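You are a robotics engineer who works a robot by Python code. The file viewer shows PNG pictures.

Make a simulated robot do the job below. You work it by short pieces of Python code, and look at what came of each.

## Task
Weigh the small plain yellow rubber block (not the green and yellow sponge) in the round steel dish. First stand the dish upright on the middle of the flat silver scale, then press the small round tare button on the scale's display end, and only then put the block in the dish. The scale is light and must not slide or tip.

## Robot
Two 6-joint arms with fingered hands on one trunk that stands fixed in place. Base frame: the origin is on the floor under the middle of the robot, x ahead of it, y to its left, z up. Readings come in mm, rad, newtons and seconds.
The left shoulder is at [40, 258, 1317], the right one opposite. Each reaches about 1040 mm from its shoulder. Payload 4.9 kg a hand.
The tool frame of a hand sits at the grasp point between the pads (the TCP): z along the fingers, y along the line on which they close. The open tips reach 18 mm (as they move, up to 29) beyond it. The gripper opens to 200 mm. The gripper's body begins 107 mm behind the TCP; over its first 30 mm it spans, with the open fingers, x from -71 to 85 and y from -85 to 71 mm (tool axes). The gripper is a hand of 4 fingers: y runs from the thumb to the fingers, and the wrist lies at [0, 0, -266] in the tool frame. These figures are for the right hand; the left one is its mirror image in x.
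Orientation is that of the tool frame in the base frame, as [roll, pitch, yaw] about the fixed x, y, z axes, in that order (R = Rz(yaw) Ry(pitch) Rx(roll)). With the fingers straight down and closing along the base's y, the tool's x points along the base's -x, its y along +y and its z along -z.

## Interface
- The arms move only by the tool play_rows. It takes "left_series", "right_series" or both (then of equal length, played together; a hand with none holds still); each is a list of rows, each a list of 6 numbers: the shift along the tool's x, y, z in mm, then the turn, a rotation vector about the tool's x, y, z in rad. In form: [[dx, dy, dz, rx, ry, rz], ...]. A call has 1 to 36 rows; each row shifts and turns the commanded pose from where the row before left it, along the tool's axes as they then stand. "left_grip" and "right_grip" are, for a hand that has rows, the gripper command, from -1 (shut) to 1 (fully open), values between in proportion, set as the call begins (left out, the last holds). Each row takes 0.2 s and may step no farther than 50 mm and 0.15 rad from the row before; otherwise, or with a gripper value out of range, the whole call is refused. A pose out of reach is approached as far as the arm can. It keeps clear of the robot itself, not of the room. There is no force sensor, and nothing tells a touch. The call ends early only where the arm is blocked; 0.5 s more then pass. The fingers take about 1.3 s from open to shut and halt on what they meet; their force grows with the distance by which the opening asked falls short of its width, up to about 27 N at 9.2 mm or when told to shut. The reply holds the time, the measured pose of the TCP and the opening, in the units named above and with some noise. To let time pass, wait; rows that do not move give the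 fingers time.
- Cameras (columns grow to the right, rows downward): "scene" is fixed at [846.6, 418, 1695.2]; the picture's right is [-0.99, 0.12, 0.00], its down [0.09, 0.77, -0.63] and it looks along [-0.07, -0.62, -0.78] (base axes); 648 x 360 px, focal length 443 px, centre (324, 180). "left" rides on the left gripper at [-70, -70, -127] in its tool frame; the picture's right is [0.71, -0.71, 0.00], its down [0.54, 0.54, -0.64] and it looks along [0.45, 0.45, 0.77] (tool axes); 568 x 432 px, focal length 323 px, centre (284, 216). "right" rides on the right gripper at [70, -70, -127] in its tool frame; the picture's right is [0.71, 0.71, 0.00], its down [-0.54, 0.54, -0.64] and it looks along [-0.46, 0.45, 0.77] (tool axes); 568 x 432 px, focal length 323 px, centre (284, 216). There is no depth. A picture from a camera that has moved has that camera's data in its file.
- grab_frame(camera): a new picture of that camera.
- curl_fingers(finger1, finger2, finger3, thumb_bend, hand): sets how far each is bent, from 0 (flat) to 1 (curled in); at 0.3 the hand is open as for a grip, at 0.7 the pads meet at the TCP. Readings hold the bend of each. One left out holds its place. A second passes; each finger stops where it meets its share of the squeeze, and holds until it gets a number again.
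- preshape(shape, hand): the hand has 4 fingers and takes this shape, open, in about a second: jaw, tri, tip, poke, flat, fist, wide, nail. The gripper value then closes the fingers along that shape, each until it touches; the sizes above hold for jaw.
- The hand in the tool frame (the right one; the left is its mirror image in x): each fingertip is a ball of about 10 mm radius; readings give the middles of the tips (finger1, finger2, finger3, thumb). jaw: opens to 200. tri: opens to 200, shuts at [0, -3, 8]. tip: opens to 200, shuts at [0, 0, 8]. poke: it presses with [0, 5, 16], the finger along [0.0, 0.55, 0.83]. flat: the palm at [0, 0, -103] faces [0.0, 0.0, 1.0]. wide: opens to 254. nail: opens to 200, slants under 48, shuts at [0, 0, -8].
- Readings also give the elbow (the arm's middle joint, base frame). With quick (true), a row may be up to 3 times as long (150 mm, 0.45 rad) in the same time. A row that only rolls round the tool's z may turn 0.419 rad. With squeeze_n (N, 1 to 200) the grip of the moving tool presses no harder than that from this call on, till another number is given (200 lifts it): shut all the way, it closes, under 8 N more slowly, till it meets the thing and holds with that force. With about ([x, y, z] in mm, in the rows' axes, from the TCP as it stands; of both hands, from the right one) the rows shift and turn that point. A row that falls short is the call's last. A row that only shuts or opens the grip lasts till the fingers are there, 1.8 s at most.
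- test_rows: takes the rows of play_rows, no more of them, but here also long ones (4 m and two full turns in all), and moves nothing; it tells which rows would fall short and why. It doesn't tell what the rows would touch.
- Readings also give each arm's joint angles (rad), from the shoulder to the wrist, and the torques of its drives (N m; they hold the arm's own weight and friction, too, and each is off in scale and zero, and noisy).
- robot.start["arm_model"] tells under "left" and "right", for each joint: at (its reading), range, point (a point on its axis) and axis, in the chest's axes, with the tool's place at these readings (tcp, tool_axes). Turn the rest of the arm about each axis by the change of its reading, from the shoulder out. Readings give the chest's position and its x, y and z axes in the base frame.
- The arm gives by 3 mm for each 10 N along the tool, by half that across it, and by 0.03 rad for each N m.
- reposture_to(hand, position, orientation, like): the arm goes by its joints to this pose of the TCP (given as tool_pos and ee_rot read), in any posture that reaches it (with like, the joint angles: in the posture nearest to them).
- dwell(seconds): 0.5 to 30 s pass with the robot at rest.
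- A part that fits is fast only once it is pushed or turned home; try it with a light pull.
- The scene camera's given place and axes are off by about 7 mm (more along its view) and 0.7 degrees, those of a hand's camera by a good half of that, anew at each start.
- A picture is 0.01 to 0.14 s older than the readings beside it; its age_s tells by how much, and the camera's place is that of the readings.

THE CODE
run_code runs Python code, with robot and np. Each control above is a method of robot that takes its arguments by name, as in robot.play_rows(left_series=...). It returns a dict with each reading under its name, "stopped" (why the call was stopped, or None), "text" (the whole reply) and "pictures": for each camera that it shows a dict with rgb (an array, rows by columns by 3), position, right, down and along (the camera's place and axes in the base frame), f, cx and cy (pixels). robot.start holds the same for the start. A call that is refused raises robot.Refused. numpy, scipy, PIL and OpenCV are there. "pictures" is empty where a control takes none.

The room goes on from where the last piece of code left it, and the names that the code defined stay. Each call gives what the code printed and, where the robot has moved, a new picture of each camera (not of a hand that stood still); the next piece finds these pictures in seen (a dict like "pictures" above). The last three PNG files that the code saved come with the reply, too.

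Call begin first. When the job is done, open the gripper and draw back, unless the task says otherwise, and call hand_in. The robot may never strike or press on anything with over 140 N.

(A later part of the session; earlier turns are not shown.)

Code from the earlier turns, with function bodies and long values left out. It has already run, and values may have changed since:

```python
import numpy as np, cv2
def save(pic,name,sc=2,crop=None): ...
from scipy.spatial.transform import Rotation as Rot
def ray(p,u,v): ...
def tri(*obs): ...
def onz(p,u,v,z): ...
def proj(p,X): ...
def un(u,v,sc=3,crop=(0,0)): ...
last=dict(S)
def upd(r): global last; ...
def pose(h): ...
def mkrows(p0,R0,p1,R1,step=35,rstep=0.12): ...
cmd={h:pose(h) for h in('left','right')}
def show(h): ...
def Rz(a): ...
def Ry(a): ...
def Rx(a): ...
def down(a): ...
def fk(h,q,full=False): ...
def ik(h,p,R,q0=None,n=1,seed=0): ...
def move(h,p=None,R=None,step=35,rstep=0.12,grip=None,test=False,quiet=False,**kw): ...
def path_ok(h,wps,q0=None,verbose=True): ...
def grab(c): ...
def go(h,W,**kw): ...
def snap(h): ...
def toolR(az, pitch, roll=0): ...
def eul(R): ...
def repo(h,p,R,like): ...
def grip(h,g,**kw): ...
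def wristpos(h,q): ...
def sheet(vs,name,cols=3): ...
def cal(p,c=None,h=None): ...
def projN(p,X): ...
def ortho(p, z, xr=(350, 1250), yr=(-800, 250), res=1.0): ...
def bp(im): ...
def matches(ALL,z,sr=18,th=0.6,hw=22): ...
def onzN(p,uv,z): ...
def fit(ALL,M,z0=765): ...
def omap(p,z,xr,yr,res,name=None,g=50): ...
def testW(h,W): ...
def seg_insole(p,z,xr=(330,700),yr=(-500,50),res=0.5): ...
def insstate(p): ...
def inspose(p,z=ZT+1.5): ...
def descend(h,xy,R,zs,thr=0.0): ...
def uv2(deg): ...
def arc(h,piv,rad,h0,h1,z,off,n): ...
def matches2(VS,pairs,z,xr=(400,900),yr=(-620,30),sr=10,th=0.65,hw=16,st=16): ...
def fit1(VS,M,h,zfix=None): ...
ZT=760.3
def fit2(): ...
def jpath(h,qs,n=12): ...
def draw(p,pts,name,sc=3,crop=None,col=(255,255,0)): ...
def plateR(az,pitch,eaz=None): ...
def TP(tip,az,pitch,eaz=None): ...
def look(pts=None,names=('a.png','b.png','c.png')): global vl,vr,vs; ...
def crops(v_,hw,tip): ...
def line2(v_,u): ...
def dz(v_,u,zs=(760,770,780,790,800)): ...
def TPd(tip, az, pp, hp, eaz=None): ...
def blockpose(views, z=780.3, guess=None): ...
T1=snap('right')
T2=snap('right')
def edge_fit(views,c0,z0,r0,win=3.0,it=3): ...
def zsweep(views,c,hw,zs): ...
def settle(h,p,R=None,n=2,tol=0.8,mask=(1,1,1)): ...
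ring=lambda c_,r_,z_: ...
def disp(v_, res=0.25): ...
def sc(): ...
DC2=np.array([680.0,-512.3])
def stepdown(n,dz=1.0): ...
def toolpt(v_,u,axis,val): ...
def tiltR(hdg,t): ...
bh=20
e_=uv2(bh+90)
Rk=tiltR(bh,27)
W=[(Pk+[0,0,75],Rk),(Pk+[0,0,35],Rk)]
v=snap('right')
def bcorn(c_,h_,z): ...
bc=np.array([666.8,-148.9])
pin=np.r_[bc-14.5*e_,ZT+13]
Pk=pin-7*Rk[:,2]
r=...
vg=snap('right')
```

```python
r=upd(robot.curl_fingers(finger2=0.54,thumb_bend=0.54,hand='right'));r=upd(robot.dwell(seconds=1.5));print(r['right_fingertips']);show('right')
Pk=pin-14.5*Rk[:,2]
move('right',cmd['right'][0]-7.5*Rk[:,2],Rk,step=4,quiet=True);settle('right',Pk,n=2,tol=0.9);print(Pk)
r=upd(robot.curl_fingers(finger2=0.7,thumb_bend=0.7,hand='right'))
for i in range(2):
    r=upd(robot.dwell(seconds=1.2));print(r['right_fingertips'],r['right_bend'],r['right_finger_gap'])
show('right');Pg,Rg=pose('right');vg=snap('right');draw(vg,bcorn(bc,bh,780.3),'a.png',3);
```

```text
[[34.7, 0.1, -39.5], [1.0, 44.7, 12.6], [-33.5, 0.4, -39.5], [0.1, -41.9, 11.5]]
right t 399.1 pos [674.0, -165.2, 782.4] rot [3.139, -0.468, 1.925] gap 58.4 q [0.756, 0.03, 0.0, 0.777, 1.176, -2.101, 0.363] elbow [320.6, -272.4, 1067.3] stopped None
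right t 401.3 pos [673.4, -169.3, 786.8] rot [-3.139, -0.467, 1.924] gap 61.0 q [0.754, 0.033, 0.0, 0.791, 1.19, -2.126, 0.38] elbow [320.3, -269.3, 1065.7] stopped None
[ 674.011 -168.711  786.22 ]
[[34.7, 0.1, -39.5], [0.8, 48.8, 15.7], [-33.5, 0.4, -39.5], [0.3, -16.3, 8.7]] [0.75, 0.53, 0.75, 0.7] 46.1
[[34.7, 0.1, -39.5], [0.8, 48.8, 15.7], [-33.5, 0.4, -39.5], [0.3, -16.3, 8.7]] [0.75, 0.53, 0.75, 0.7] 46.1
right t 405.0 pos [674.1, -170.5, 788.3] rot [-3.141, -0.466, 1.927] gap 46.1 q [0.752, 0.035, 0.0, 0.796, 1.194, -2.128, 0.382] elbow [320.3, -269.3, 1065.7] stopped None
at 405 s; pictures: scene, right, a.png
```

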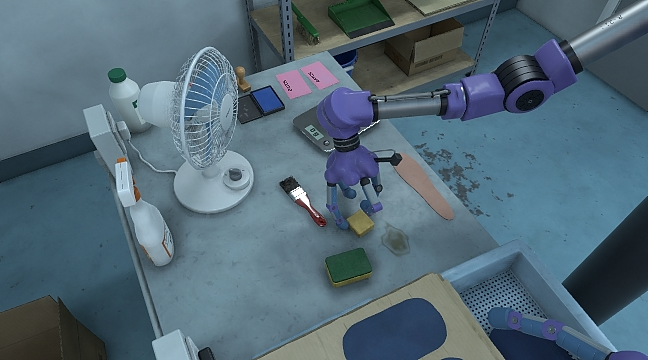

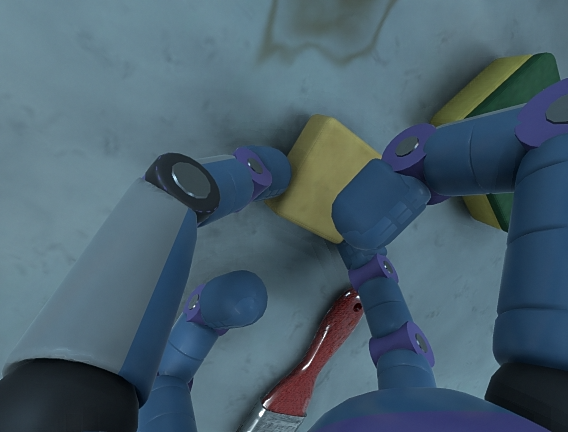

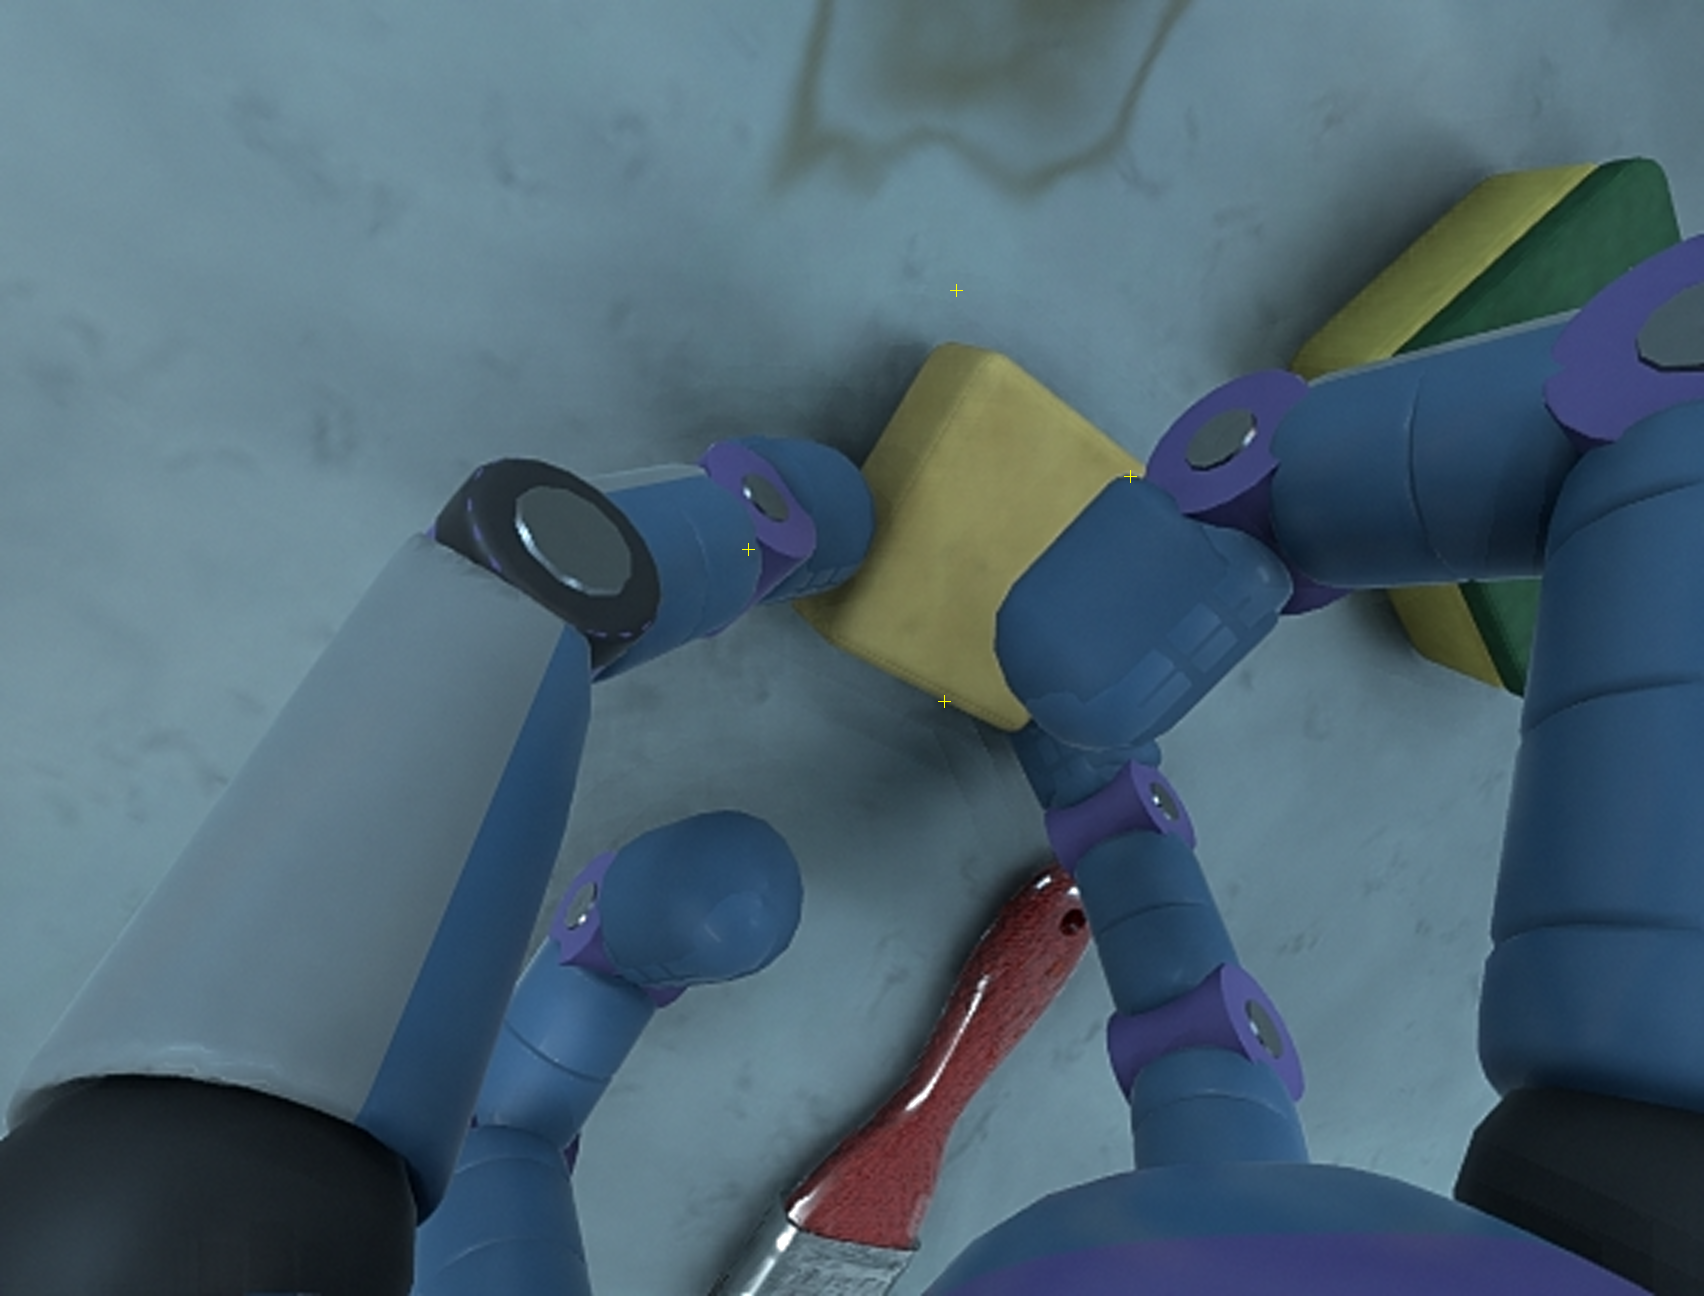

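```python
r=upd(robot.curl_fingers(thumb_bend=0.54,hand='right'));r=upd(robot.dwell(seconds=1.5));print(r['right_fingertips'])
r=upd(robot.curl_fingers(finger2=0.5,hand='right'));r=upd(robot.dwell(seconds=1.0));print(r['right_fingertips'])
move('right',cmd['right'][0]+[0,0,35],Rk,step=6)
upd(robot.dwell(seconds=1));v=snap('right');bx=blockpose([v],guess=[681,-144,28])
draw(v,bcorn(bx[:2],bx[2],780.3),'a.png',2)
for b in (0.54,0.565,0.59,0.61,0.63,0.54):
    r=upd(robot.curl_fingers(finger2=b,thumb_bend=b,hand='right'));t1=(r['right_fingertips'][1],r['right_fingertips'][3]);r=upd(robot.dwell(seconds=0.6));print(b,t1,r['right_fingertips'][1],r['right_fingertips'][3])
```

```text
[[34.7, 0.1, -39.5], [0.8, 48.8, 15.7], [-33.5, 0.4, -39.5], [-0.4, -60.6, 9.1]]
[[34.7, 0.1, -39.5], [-0.6, 62.5, 9.7], [-33.5, 0.4, -39.5], [-0.1, -50.0, 8.1]]
right t 411.5 pos [674.8, -171.3, 821.4] rot [-3.141, -0.466, 1.921] gap 61.4 q [0.747, 0.037, 0.0, 0.887, 1.279, -2.255, 0.499] elbow [315.3, -272.9, 1068.1] stopped None
block [ 677.4 -146.    28.8] 0.0086
0.54 ([0.5, 49.9, 8.6], [-0.1, -50.0, 8.1]) [0.5, 49.9, 8.6] [-0.1, -50.0, 8.1]
0.565 ([0.2, 44.3, 7.0], [0.7, -40.4, 5.9]) [0.2, 44.3, 7.0] [0.7, -41.5, 4.5]
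0.59 ([0.2, 38.0, 8.3], [0.1, -33.6, 5.0]) [0.6, 37.0, 7.7] [0.1, -33.6, 5.0]
0.61 ([0.5, 32.3, 8.8], [0.2, -27.6, 5.3]) [0.5, 32.3, 8.8] [0.2, -27.6, 5.3]
0.63 ([-0.8, 27.6, 8.1], [0.3, -21.0, 3.0]) [-0.8, 27.6, 8.1] [0.0, -18.3, 1.9]
0.54 ([-0.2, 37.6, 6.8], [0.1, -41.7, 3.8]) [0.2, 45.9, 8.4] [-1.1, -44.8, 5.1]
at 423 s; pictures: scene, right, a.png
```

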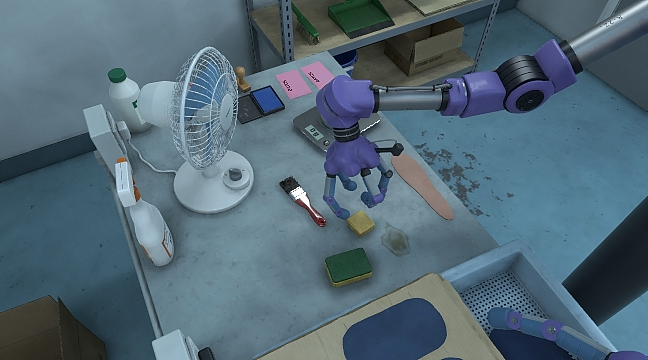

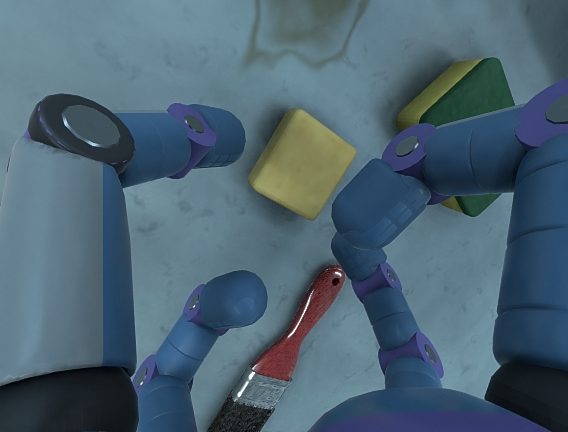

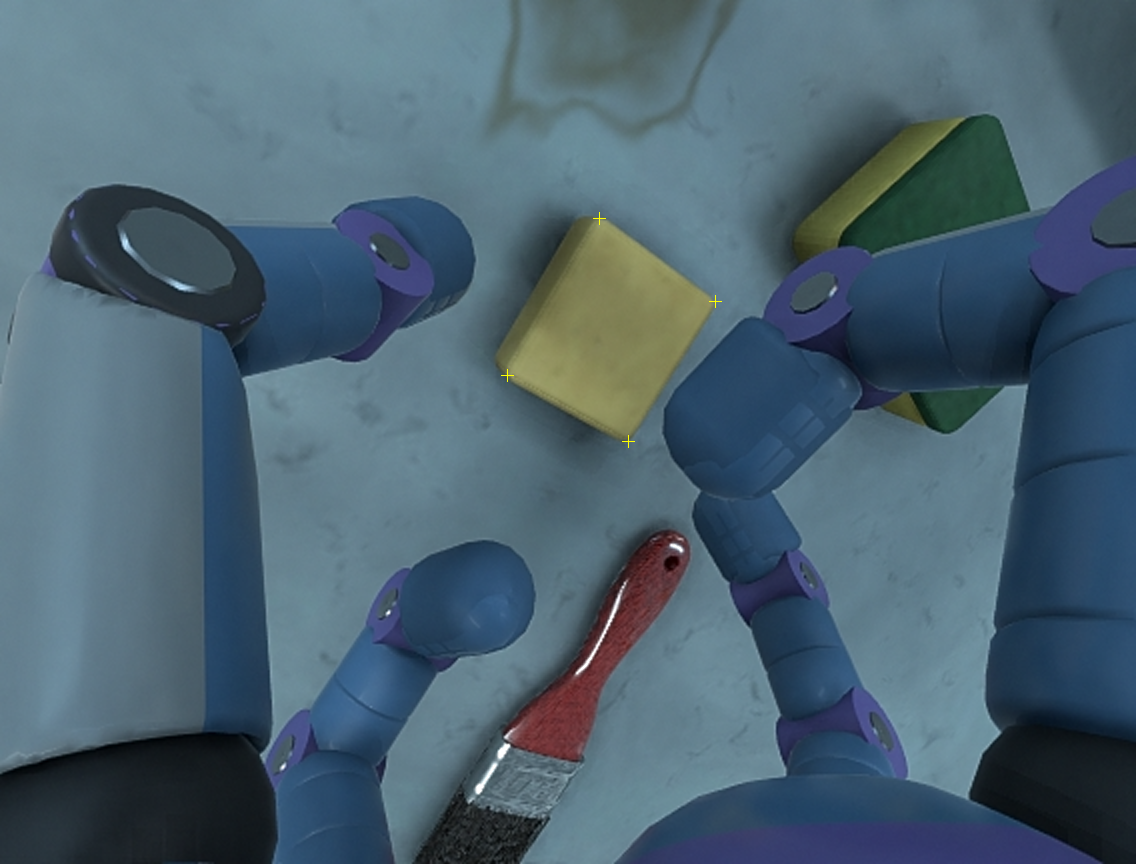

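```python
bc=bx[:2].copy();bh=float(bx[2]);e_=uv2(bh+90);Rk=tiltR(bh,27);pin=np.r_[bc-14.5*e_,ZT+13.5];Pk=pin-7.5*Rk[:,2]
go('right',[(Pk+[0,0,30],Rk)],step=8,rstep=0.06)
move('right',Pk+[0,0,8],Rk,step=6,quiet=True);settle('right',Pk+[0,0,8])
move('right',cmd['right'][0]+[0,0,-7.5],Rk,step=3,squeeze_n=12);print(Pk)
def curl(f,t,w=0.5):
    r=upd(robot.curl_fingers(finger2=f,thumb_bend=t,hand='right'));r=upd(robot.dwell(seconds=w));print(f,t,r['right_fingertips'][1],r['right_fingertips'][3],r['right_tool_pos'])
curl(0.565,0.56);curl(0.59,0.578);curl(0.61,0.595);curl(0.635,0.615,1.0)
Pg,Rg=pose('right');vg=snap('right');draw(vg,bcorn(bc,bh,780.3),'a.png',3);
```

```text
right t 423.7 pos [689.4, -161.7, 809.0] rot [3.14, -0.469, 2.078] gap 56.9 q [0.902, 0.01, 0.0, 0.588, 1.15, -2.128, 0.232] elbow [351.8, -262.4, 1111.4] stopped None
right t 425.9 pos [687.2, -161.2, 789.1] rot [3.136, -0.466, 2.078] gap 56.9 q [0.909, 0.012, 0.0, 0.525, 1.101, -2.047, 0.164] elbow [354.6, -266.4, 1115.2] stopped None
right t 427.0 pos [687.2, -160.9, 782.0] rot [3.136, -0.468, 2.078] gap 56.9 q [0.922, 0.012, 0.0, 0.482, 1.079, -2.007, 0.129] elbow [357.0, -265.7, 1114.9] stopped None
[ 686.023 -161.666  780.483]
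0.565 0.56 [-0.5, 45.5, 8.2] [-0.4, -39.5, 6.1] [687.0, -160.8, 781.8]
0.59 0.578 [-0.4, 38.0, 8.3] [-0.1, -38.9, 5.8] [687.0, -160.8, 781.8]
0.61 0.595 [1.9, 37.5, 10.2] [0.4, -29.9, 2.0] [687.1, -160.8, 781.9]
0.635 0.615 [0.5, 40.9, 11.7] [0.2, -23.2, -0.8] [686.9, -161.3, 783.1]
at 434 s; pictures: scene, right, a.png
```

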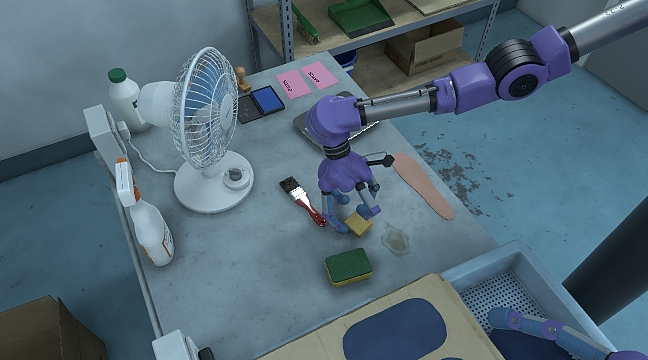

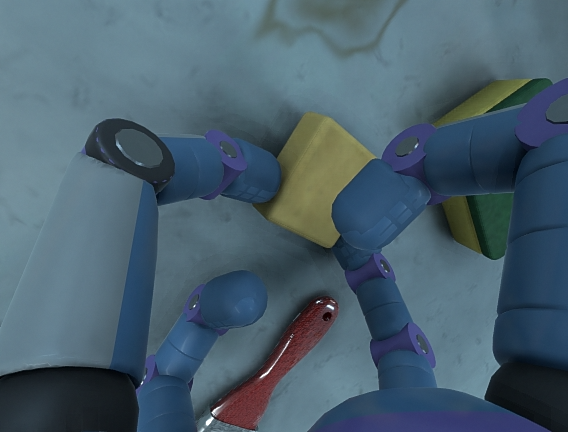

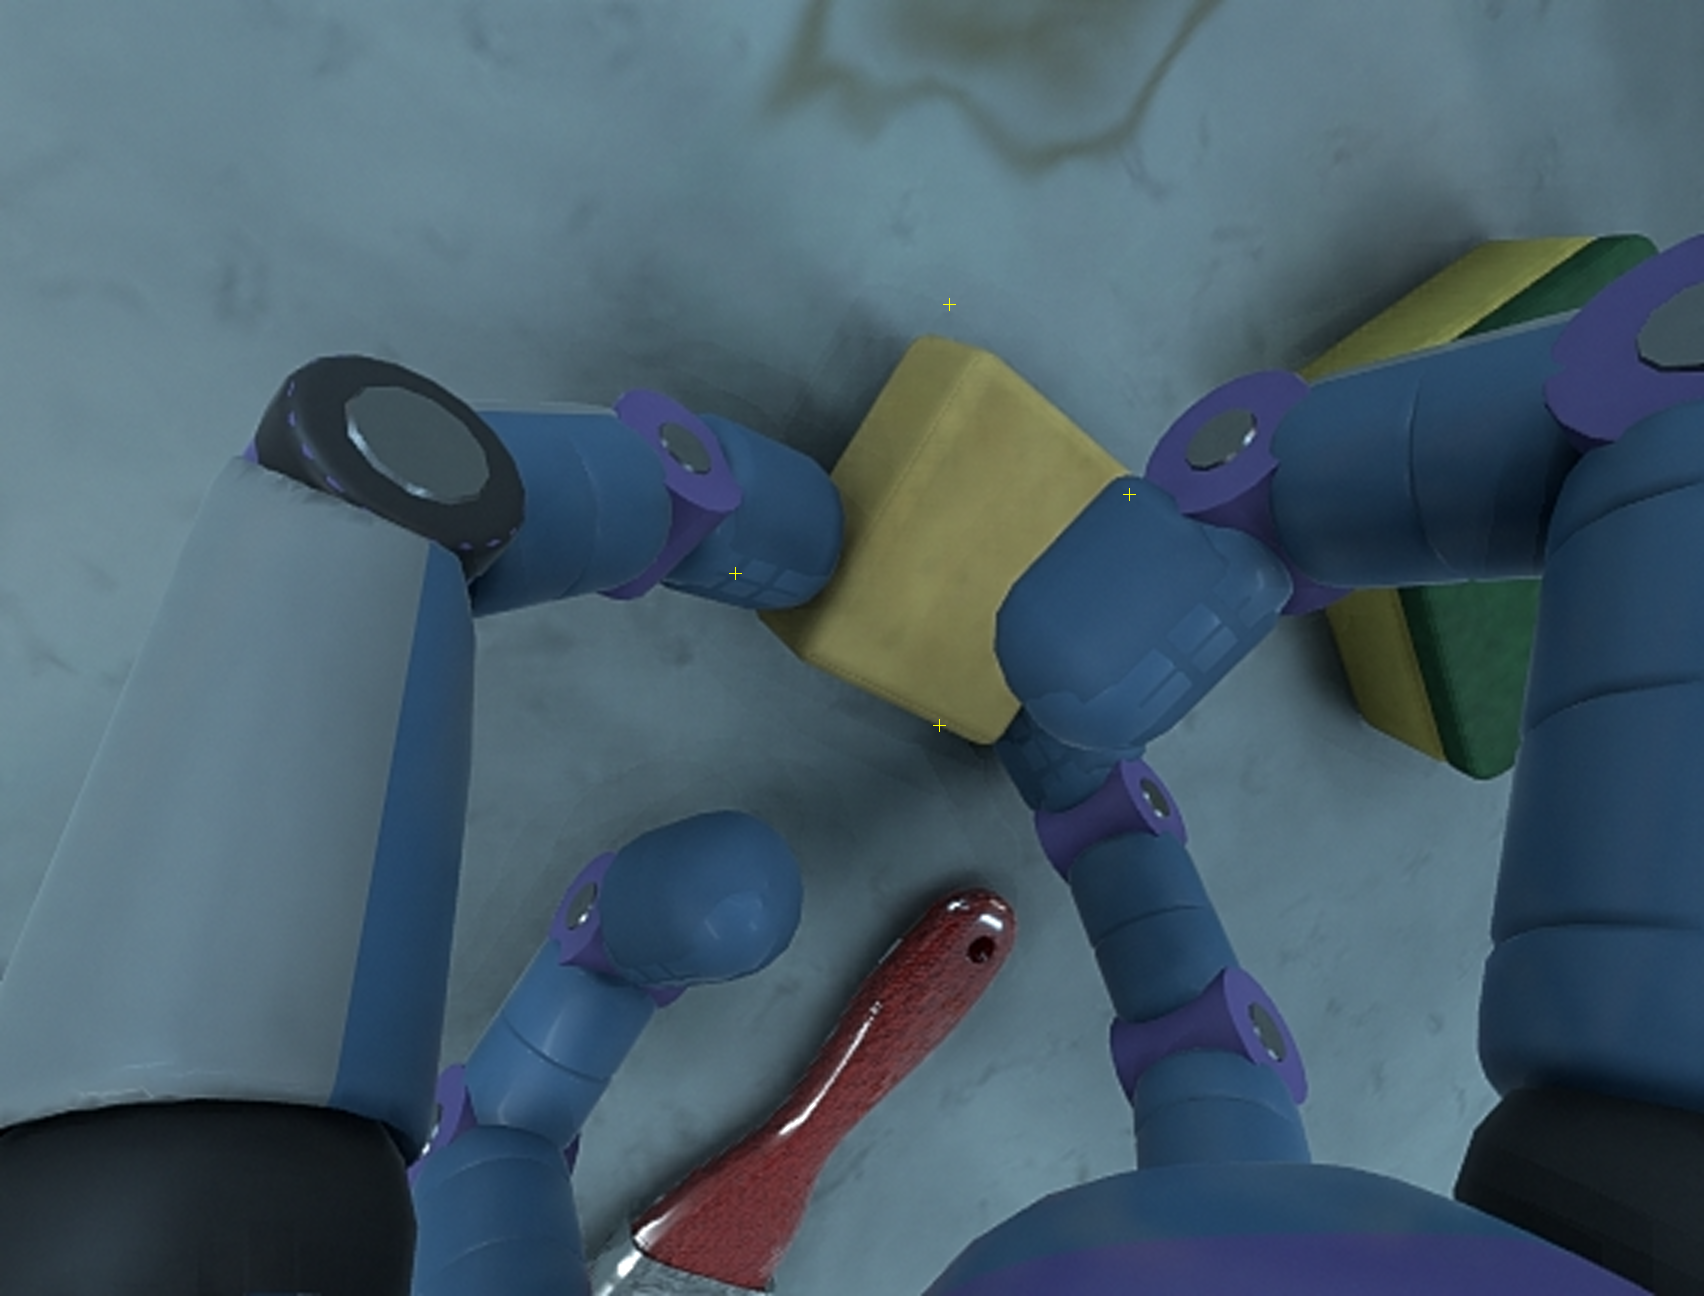

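```python
curl(0.61,0.595,0.8);curl(0.58,0.57,0.8);curl(0.55,0.54,1.0)
move('right',cmd['right'][0]+[0,0,40],Rk,step=6,quiet=True)
go('right',[(np.r_[bc+[0,-25],880],tiltR(bh,8))],step=15,rstep=0.08)
r=upd(robot.play_rows(right_series=[[0,0,-1,0,0,0],[0,0,1,0,0,0]],squeeze_n=200))
upd(robot.preshape(shape='tip',hand='right'));upd(robot.dwell(seconds=2.5));print(last['right_fingertips'])
v=snap('right');bx=blockpose([v],guess=[682,-144,33])
draw(v,bcorn(bx[:2],bx[2],780.3),'a.png',2);
```

```text
0.61 0.595 [-0.1, 34.9, 10.1] [-0.3, -29.3, 2.8] [687.1, -161.7, 782.0]
0.58 0.57 [-0.1, 42.4, 8.0] [-0.9, -40.0, 5.2] [686.8, -161.8, 781.7]
0.55 0.54 [0.3, 47.0, 8.3] [-0.3, -44.8, 5.2] [686.7, -161.8, 781.7]
right t 442.8 pos [681.1, -170.4, 879.0] rot [3.139, -0.133, 2.078] gap 56.8 q [0.716, -0.099, 0.0, 1.15, 1.026, -2.487, 0.553] elbow [307.5, -222.0, 1056.2] stopped None
[[145.4, -0.2, -12.2], [-0.1, 110.8, 7.2], [-145.7, 0.7, -13.1], [0.5, -110.5, 8.8]]
block [ 677.7 -146.    32.5] 0.0066
at 447 s; pictures: scene, right, a.png
```

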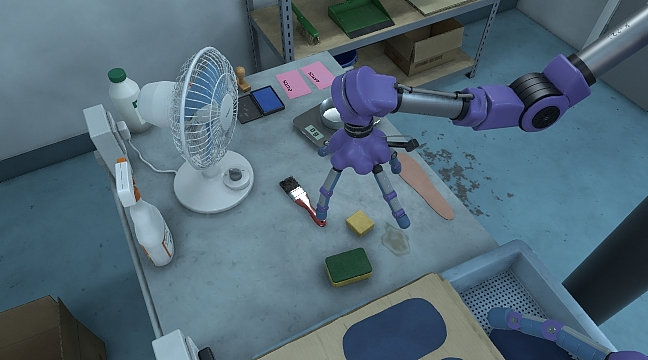

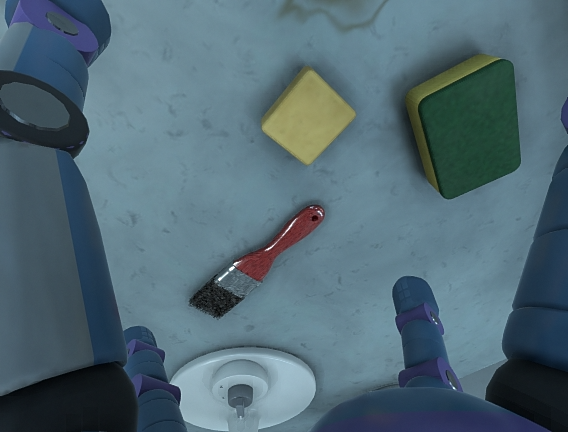

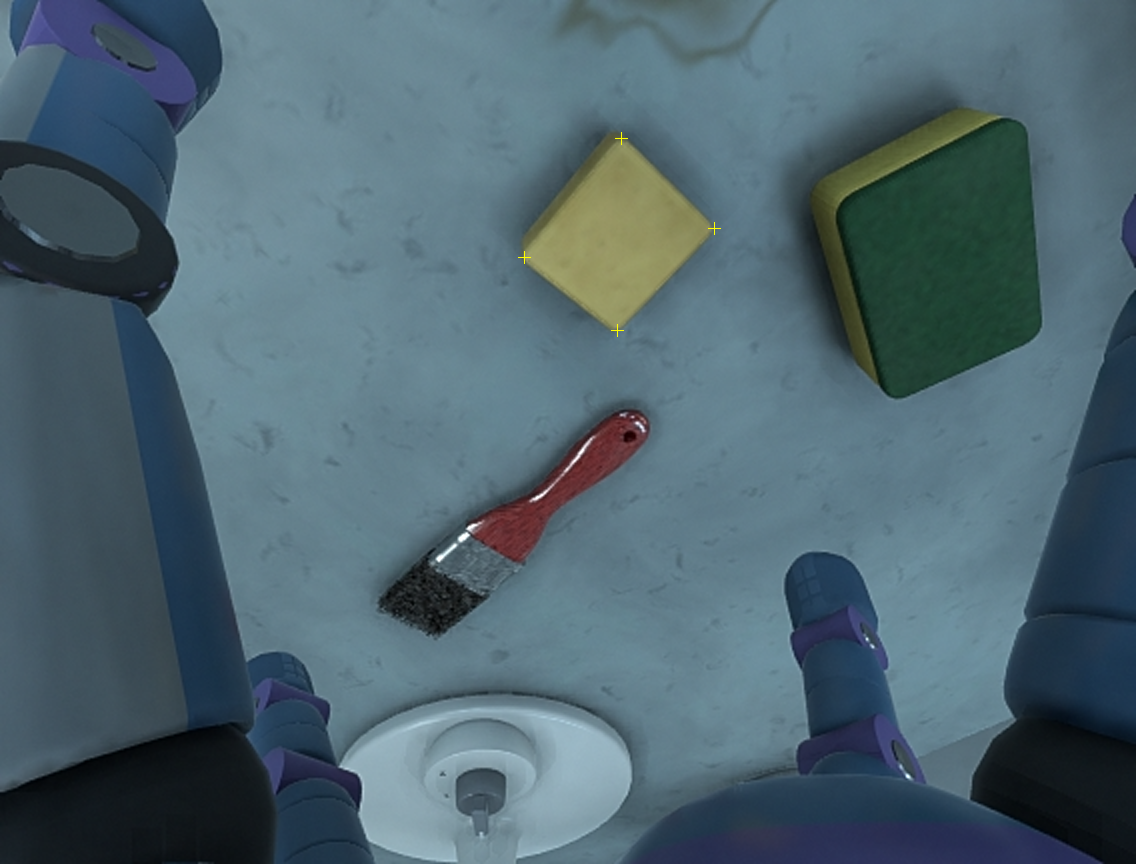

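```python
show('right')
print(last.keys())
v=snap('right'); s=sc()
from PIL import Image
Image.fromarray(v['rgb']).resize((1136,864)).save('a.png')
Image.fromarray(s['rgb']).resize((1296,720)).save('b.png')
print(bx,DC2,ZT)
```

```text
right t 447.1 pos [681.2, -170.5, 878.8] rot [3.139, -0.133, 2.078] gap 200.1 q [0.716, -0.099, 0.0, 1.148, 1.026, -2.487, 0.553] elbow [307.5, -222.0, 1056.2] stopped None
dict_keys(['stopped', 'text', 'time', 'left_tool_pos', 'left_ee_rot', 'left_finger_gap', 'left_shape', 'left_bend', 'left_fingertips', 'left_joint angles', 'left_joint torques', 'left_elbow', 'right_tool_pos', 'right_ee_rot', 'right_finger_gap', 'right_shape', 'right_bend', 'right_fingertips', 'right_joint angles', 'right_joint torques', 'right_elbow', 'chest position', 'chest axes', 'pictures', 'arm_model', 'left hand out of reach, approached as far as the arm can', "left joints allow a turn about the tool's z of", "right joints allow a turn about the tool's z of", 'stopped in row 1 (right hand)', 'right hand out of reach, approached as far as the arm can'])
[ 677.701 -145.996   32.46 ] [ 680.  -512.3] 760.3
at 447 s; pictures: a.png, b.png
```

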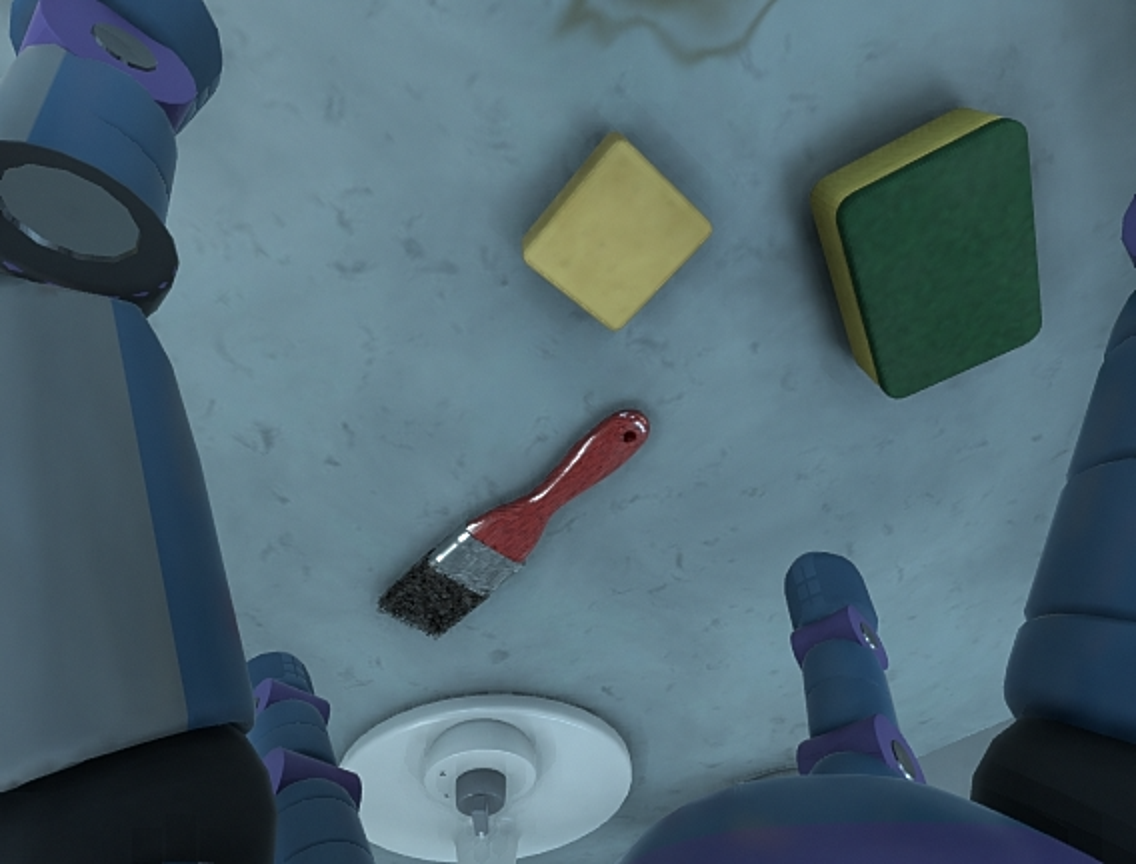

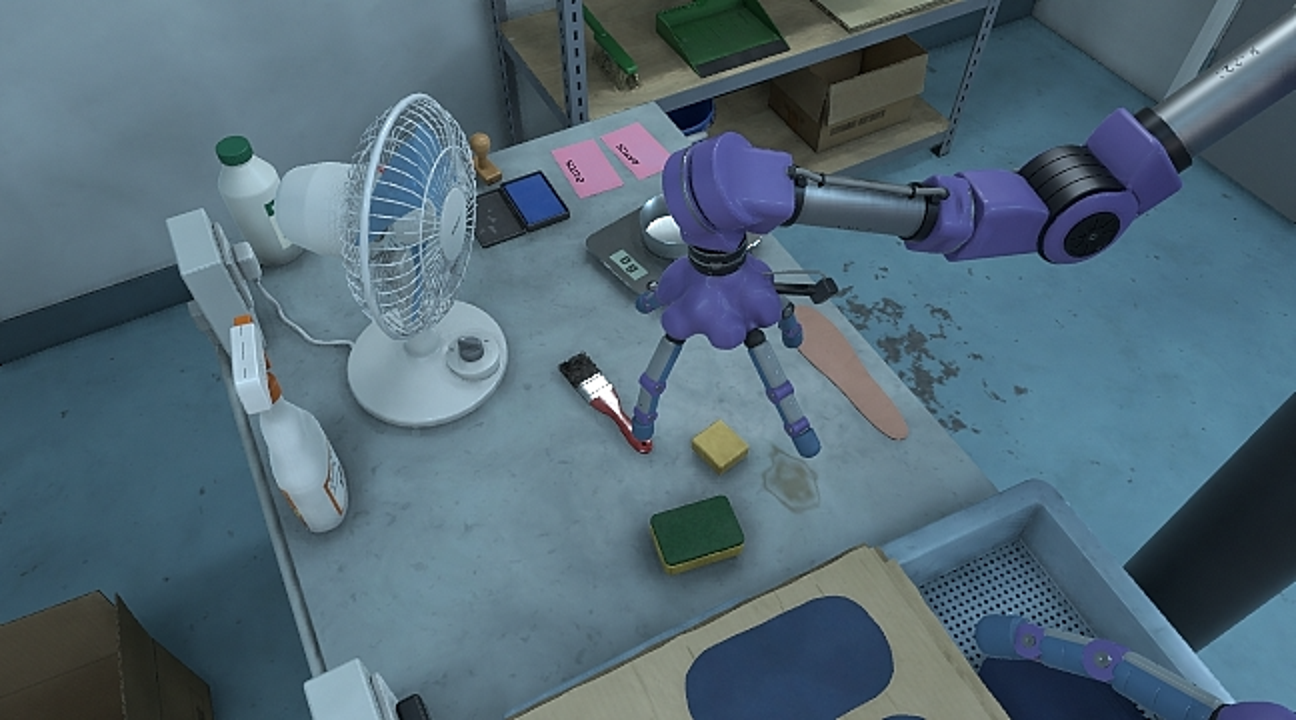

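```python
bx=blockpose([v],guess=list(bx)) if True else bx
grip('right',-0.22)
bh=bx[2]; e=uv2(bh+90)
Rg=tiltR(bh,8)
pin=np.r_[bx[:2]-14.5*e,ZT+13.5]
tcp=pin-8*Rg[:,2]
print(pin,tcp)
for nm,t in zip(('f1','f2','f3','th'),last['right_fingertips']):
    print(nm,t,(tcp+Rg@np.array(t)).round(1))
print(last['right_fingertips'])
path_ok('right',[(tcp+[0,0,60],Rg),(tcp,Rg)])
```

```text
block [ 677.7 -146.    32.5] 0.0066
right gap 78.9 tips [[146.4, -0.5, -13.5], [0.5, 47.7, 8.1], [-145.7, 0.7, -13.1], [0.5, -48.6, 8.7]] bend [0.0, 0.55, 0.0, 0.54]
[ 685.483 -158.23   773.8  ] [ 686.081 -159.17   781.722]
f1 [146.4, -0.5, -13.5] [608.9 -38.7 815.5]
f2 [0.5, 47.7, 8.1] [ 725.5 -132.2  773.8]
f3 [-145.7, 0.7, -13.1] [ 765.1 -282.1  774.4]
th [0.5, -48.6, 8.7] [ 644.2 -183.8  773.2]
[[146.4, -0.5, -13.5], [0.5, 47.7, 8.1], [-145.7, 0.7, -13.1], [0.5, -48.6, 8.7]]
[ 686.081 -159.17   841.722] [ 0.726 -0.113  0.     1.033  0.887 -2.309  0.367] worst 0 elbow [ 310. -216. 1061.]
[ 686.081 -159.17   781.722] [ 0.718 -0.105  0.     0.897  0.748 -2.076  0.213] worst 0 elbow [ 308. -219. 1059.]
at 450 s; pictures: scene, right
```

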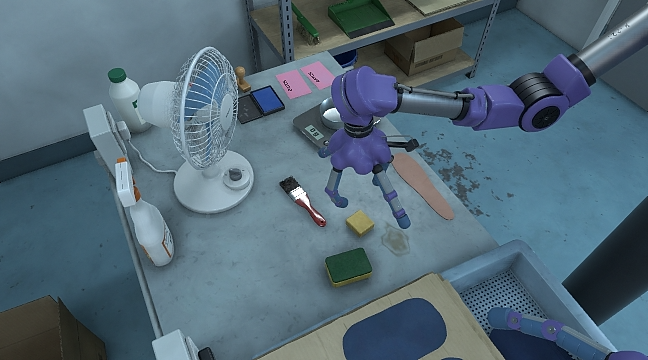

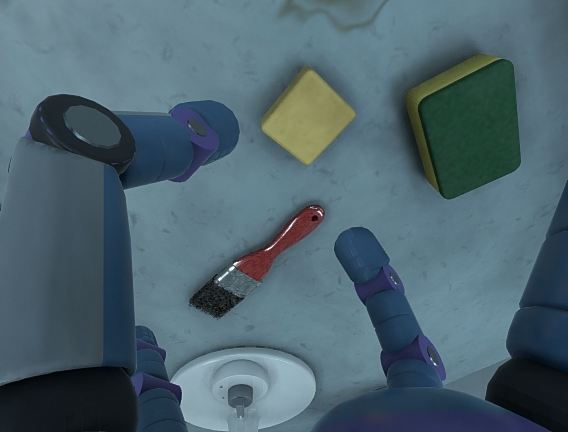

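```python
go('right',[(tcp+[0,0,70],Rg),(tcp+[0,0,35],Rg)],step=20)
settle('right',tcp+[0,0,35],Rg)
v=snap('right')
b2=blockpose([v],guess=list(bx))
P,Rm=pose('right')
tips=[P+Rm@np.array(t) for t in last['right_fingertips']]
print(np.round(tips,1))
draw(v,bcorn(bx[:2],bx[2],780.3)+tips+[tcp+Rg@np.array(t) for t in last['right_fingertips']],'a.png',sc=2)
```

```text
right t 451.7 pos [689.6, -158.5, 816.9] rot [-3.139, -0.138, 2.143] gap 79.3 q [0.733, -0.11, 0.0, 0.96, 0.817, -2.203, 0.29] elbow [313.3, -216.5, 1064.9] stopped None
right t 452.4 pos [687.2, -159.1, 815.9] rot [-3.139, -0.137, 2.144] gap 79.3 q [0.717, -0.11, 0.0, 0.984, 0.824, -2.215, 0.297] elbow [310.2, -216.9, 1058.0] stopped None
block [ 678.3 -145.9   32.7] 0.0061
[[ 609.2  -39.1  849.3]
 [ 727.8 -131.9  808. ]
 [ 766.  -280.8  808. ]
 [ 645.4 -184.1  807.5]]
at 452 s; pictures: scene, right, a.png
```

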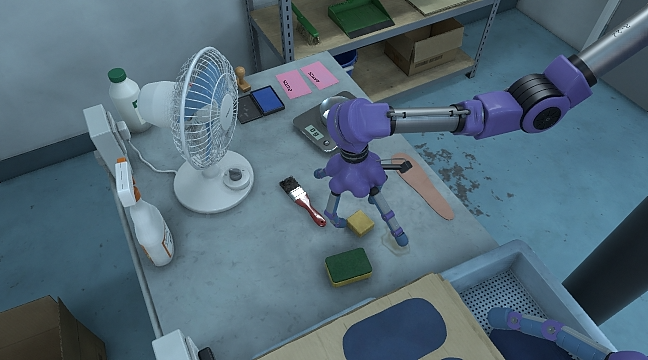

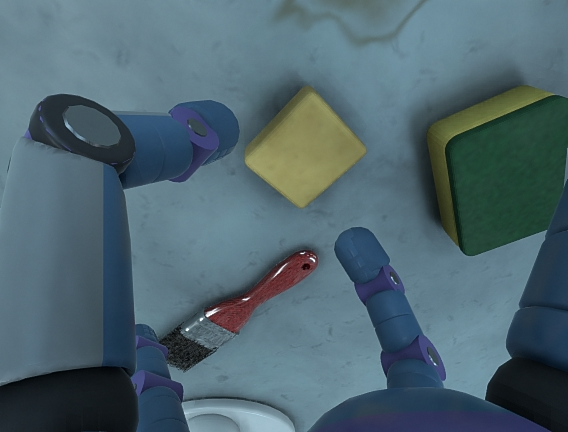

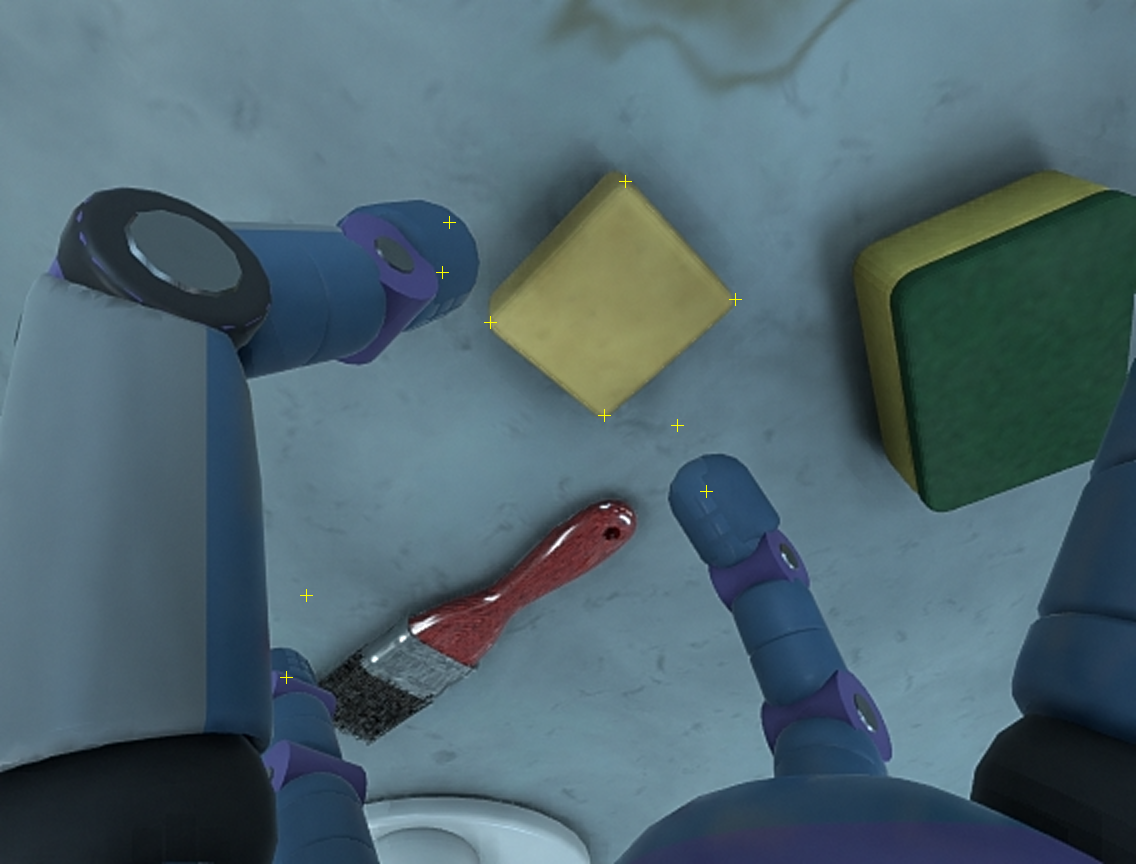

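```python
bx=b2.copy(); bh=bx[2]; e=uv2(bh+90)
pin=np.r_[bx[:2]-13.5*e,ZT+13.0]; tcp=pin-8*Rg[:,2]
off=cmd['right'][0]-pose('right')[0]
move('right',tcp+[0,0,10]+off,Rg,step=10)
settle('right',tcp+[0,0,4],Rg,n=1)
settle('right',tcp,Rg,n=2)
P,Rm=pose('right')
tips=[P+Rm@np.array(t) for t in last['right_fingertips']]
print(tcp,np.round(tips,1),last['right_joint torques'])
v=snap('right')
draw(v,bcorn(bx[:2],bx[2],780.3)+tips,'a.png',sc=2)
```

```text
right t 453.3 pos [685.4, -158.7, 792.1] rot [-3.139, -0.139, 2.144] gap 79.3 q [0.712, -0.108, 0.0, 0.93, 0.77, -2.124, 0.237] elbow [306.1, -218.6, 1057.2] stopped None
right t 453.9 pos [684.7, -158.1, 786.3] rot [-3.139, -0.139, 2.141] gap 79.3 q [0.712, -0.108, 0.0, 0.918, 0.756, -2.101, 0.223] elbow [307.5, -216.5, 1056.5] stopped None
right t 454.8 pos [686.2, -159.4, 780.5] rot [-3.141, -0.139, 2.143] gap 79.3 q [0.712, -0.108, 0.0, 0.904, 0.745, -2.082, 0.211] elbow [305.8, -220.2, 1057.2] stopped None
[ 686.179 -158.234  781.222] [[ 608.3  -39.3  814.2]
 [ 726.9 -132.3  772.7]
 [ 764.9 -281.2  772.3]
 [ 644.4 -184.3  772. ]] [42.62, -3.81, -0.13, 8.93, 0.12, -0.03, 0.28]
at 455 s; pictures: scene, right, a.png
```

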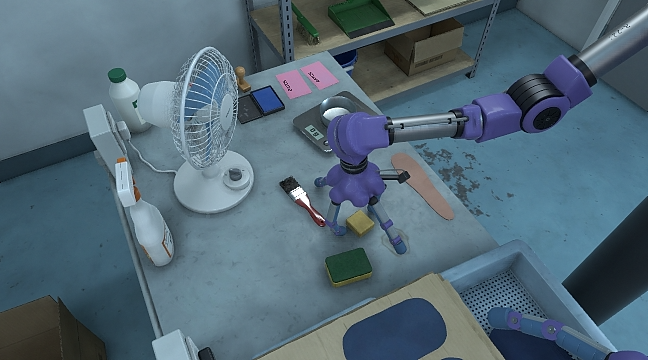

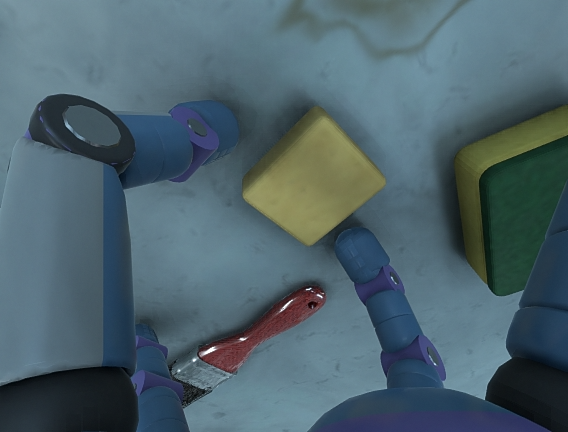

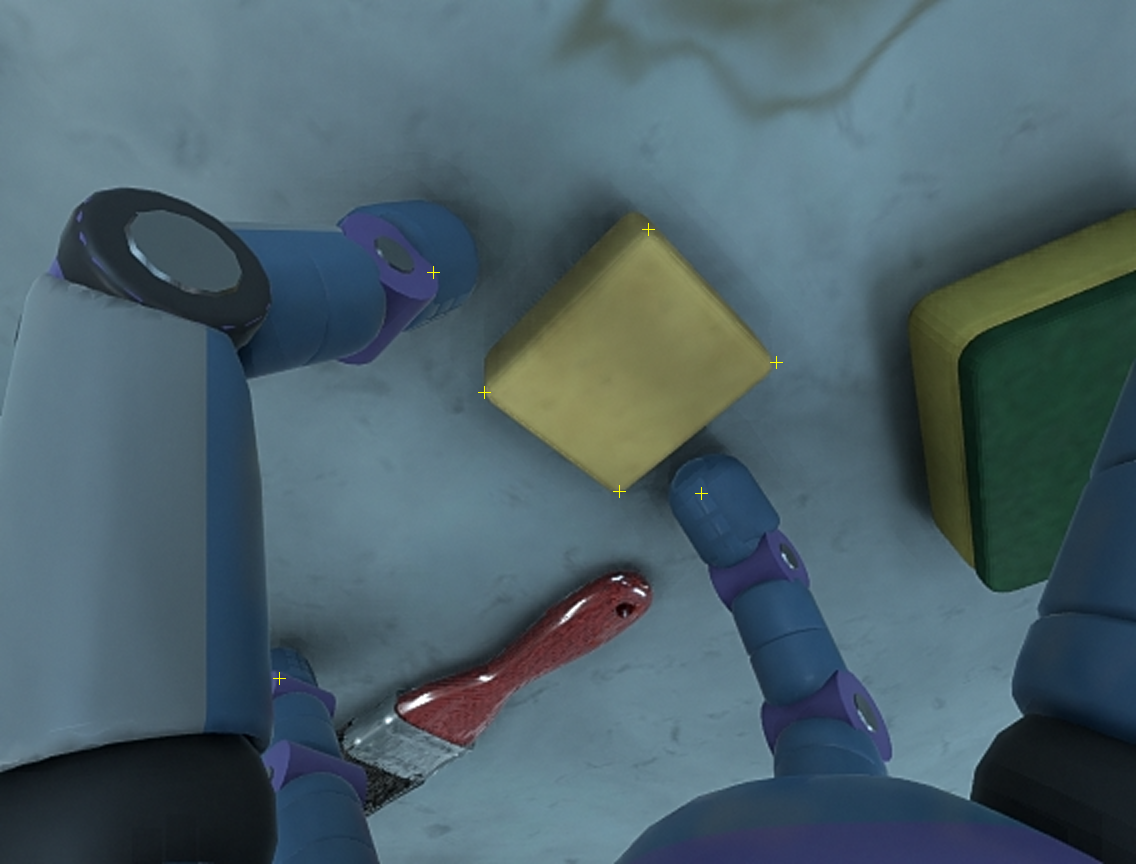

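```python
grip('right',-1,squeeze_n=12)
upd(robot.dwell(seconds=1.0)); print(last['right_finger_gap'],last['right_fingertips'],last['right_bend']); show('right')
P,Rm=pose('right')
tips=[P+Rm@np.array(t) for t in last['right_fingertips']]
print(np.round(tips,1),last['right_joint torques'])
v=snap('right')
draw(v,bcorn(bx[:2],bx[2],780.3)+tips,'a.png',sc=2)
```

```text
right gap 47.6 tips [[136.1, -0.5, -4.5], [0.3, 33.8, 6.6], [-134.9, -0.1, -3.5], [0.0, -30.1, 7.7]] bend [0.12, 0.61, 0.12, 0.61]
47.6 [[121.3, -0.4, 5.0], [0.3, 33.8, 6.6], [-129.0, -0.1, 0.0], [0.0, -30.1, 7.7]] [0.22, 0.61, 0.15, 0.61]
right t 457.9 pos [686.9, -159.0, 782.0] rot [-3.141, -0.119, 2.141] gap 47.6 q [0.707, -0.113, 0.0, 0.918, 0.724, -2.08, 0.213] elbow [305.2, -214.7, 1057.5] stopped None
[[ 621.2  -57.3  791.4]
 [ 714.8 -139.8  775.5]
 [ 756.  -266.9  766.7]
 [ 661.1 -174.5  774.4]] [36.6, -5.35, 0.26, 7.92, 0.83, 0.2, 0.17]
at 458 s; pictures: scene, right, a.png
```

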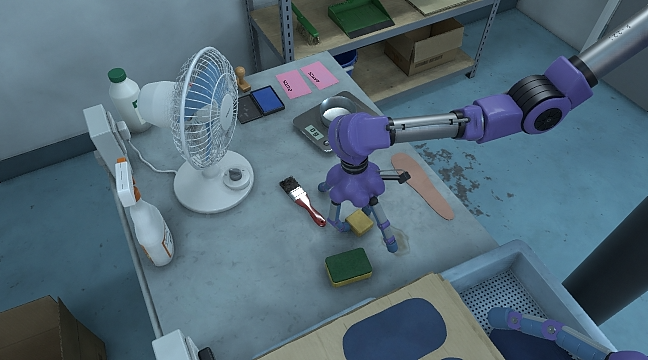

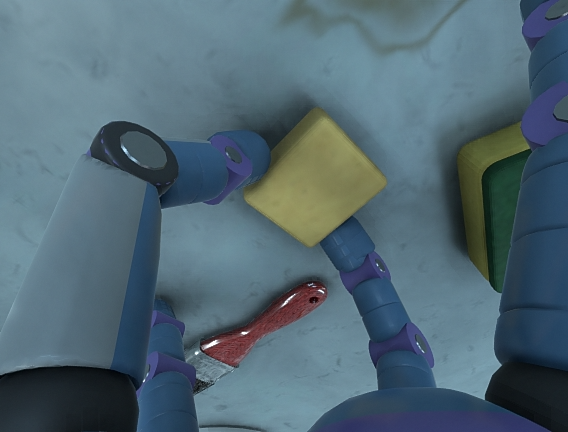

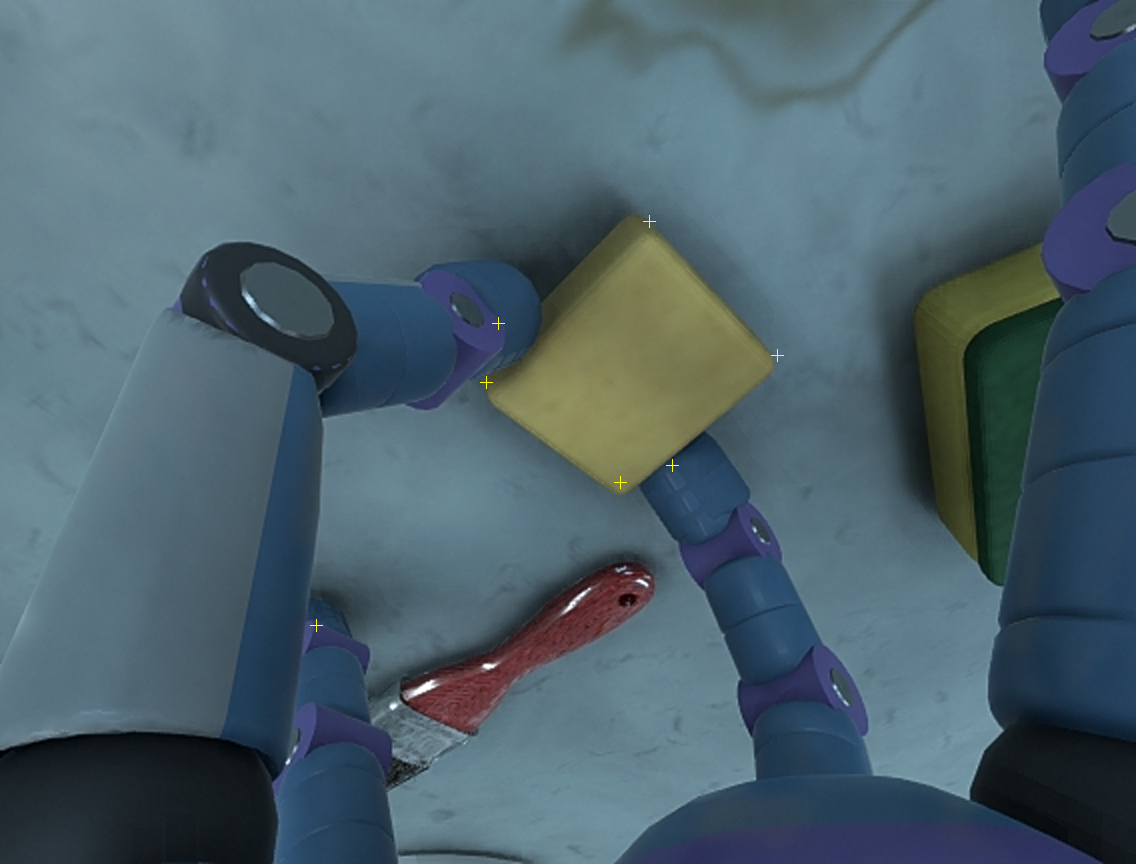

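```python
p0=cmd['right'][0].copy()
move('right',p0+[0,0,25],Rg,step=6)
print(last['right_finger_gap'],last['right_fingertips'],last['right_bend'],last['right_joint torques'])
upd(robot.dwell(seconds=1.0)); print(last['right_finger_gap'],last['right_fingertips'],last['right_bend'])
v=snap('right')
Image.fromarray(v['rgb']).resize((1136,864)).save('a.png')
```

```text
right t 459.2 pos [685.4, -156.6, 806.8] rot [-3.141, -0.135, 2.145] gap 47.6 q [0.712, -0.113, 0.0, 0.97, 0.799, -2.178, 0.272] elbow [307.1, -217.2, 1055.7] stopped None
47.6 [[121.3, -0.4, 5.0], [0.3, 33.8, 6.6], [-124.2, -0.2, 4.3], [0.0, -30.1, 7.7]] [0.22, 0.61, 0.19, 0.61] [42.44, -3.99, -0.03, 9.27, 0.26, -0.01, 0.28]
47.6 [[121.3, -0.4, 5.0], [0.3, 33.8, 6.6], [-124.2, -0.2, 4.3], [0.0, -30.1, 7.7]] [0.22, 0.61, 0.19, 0.61]
at 460 s; pictures: scene, right, a.png
```

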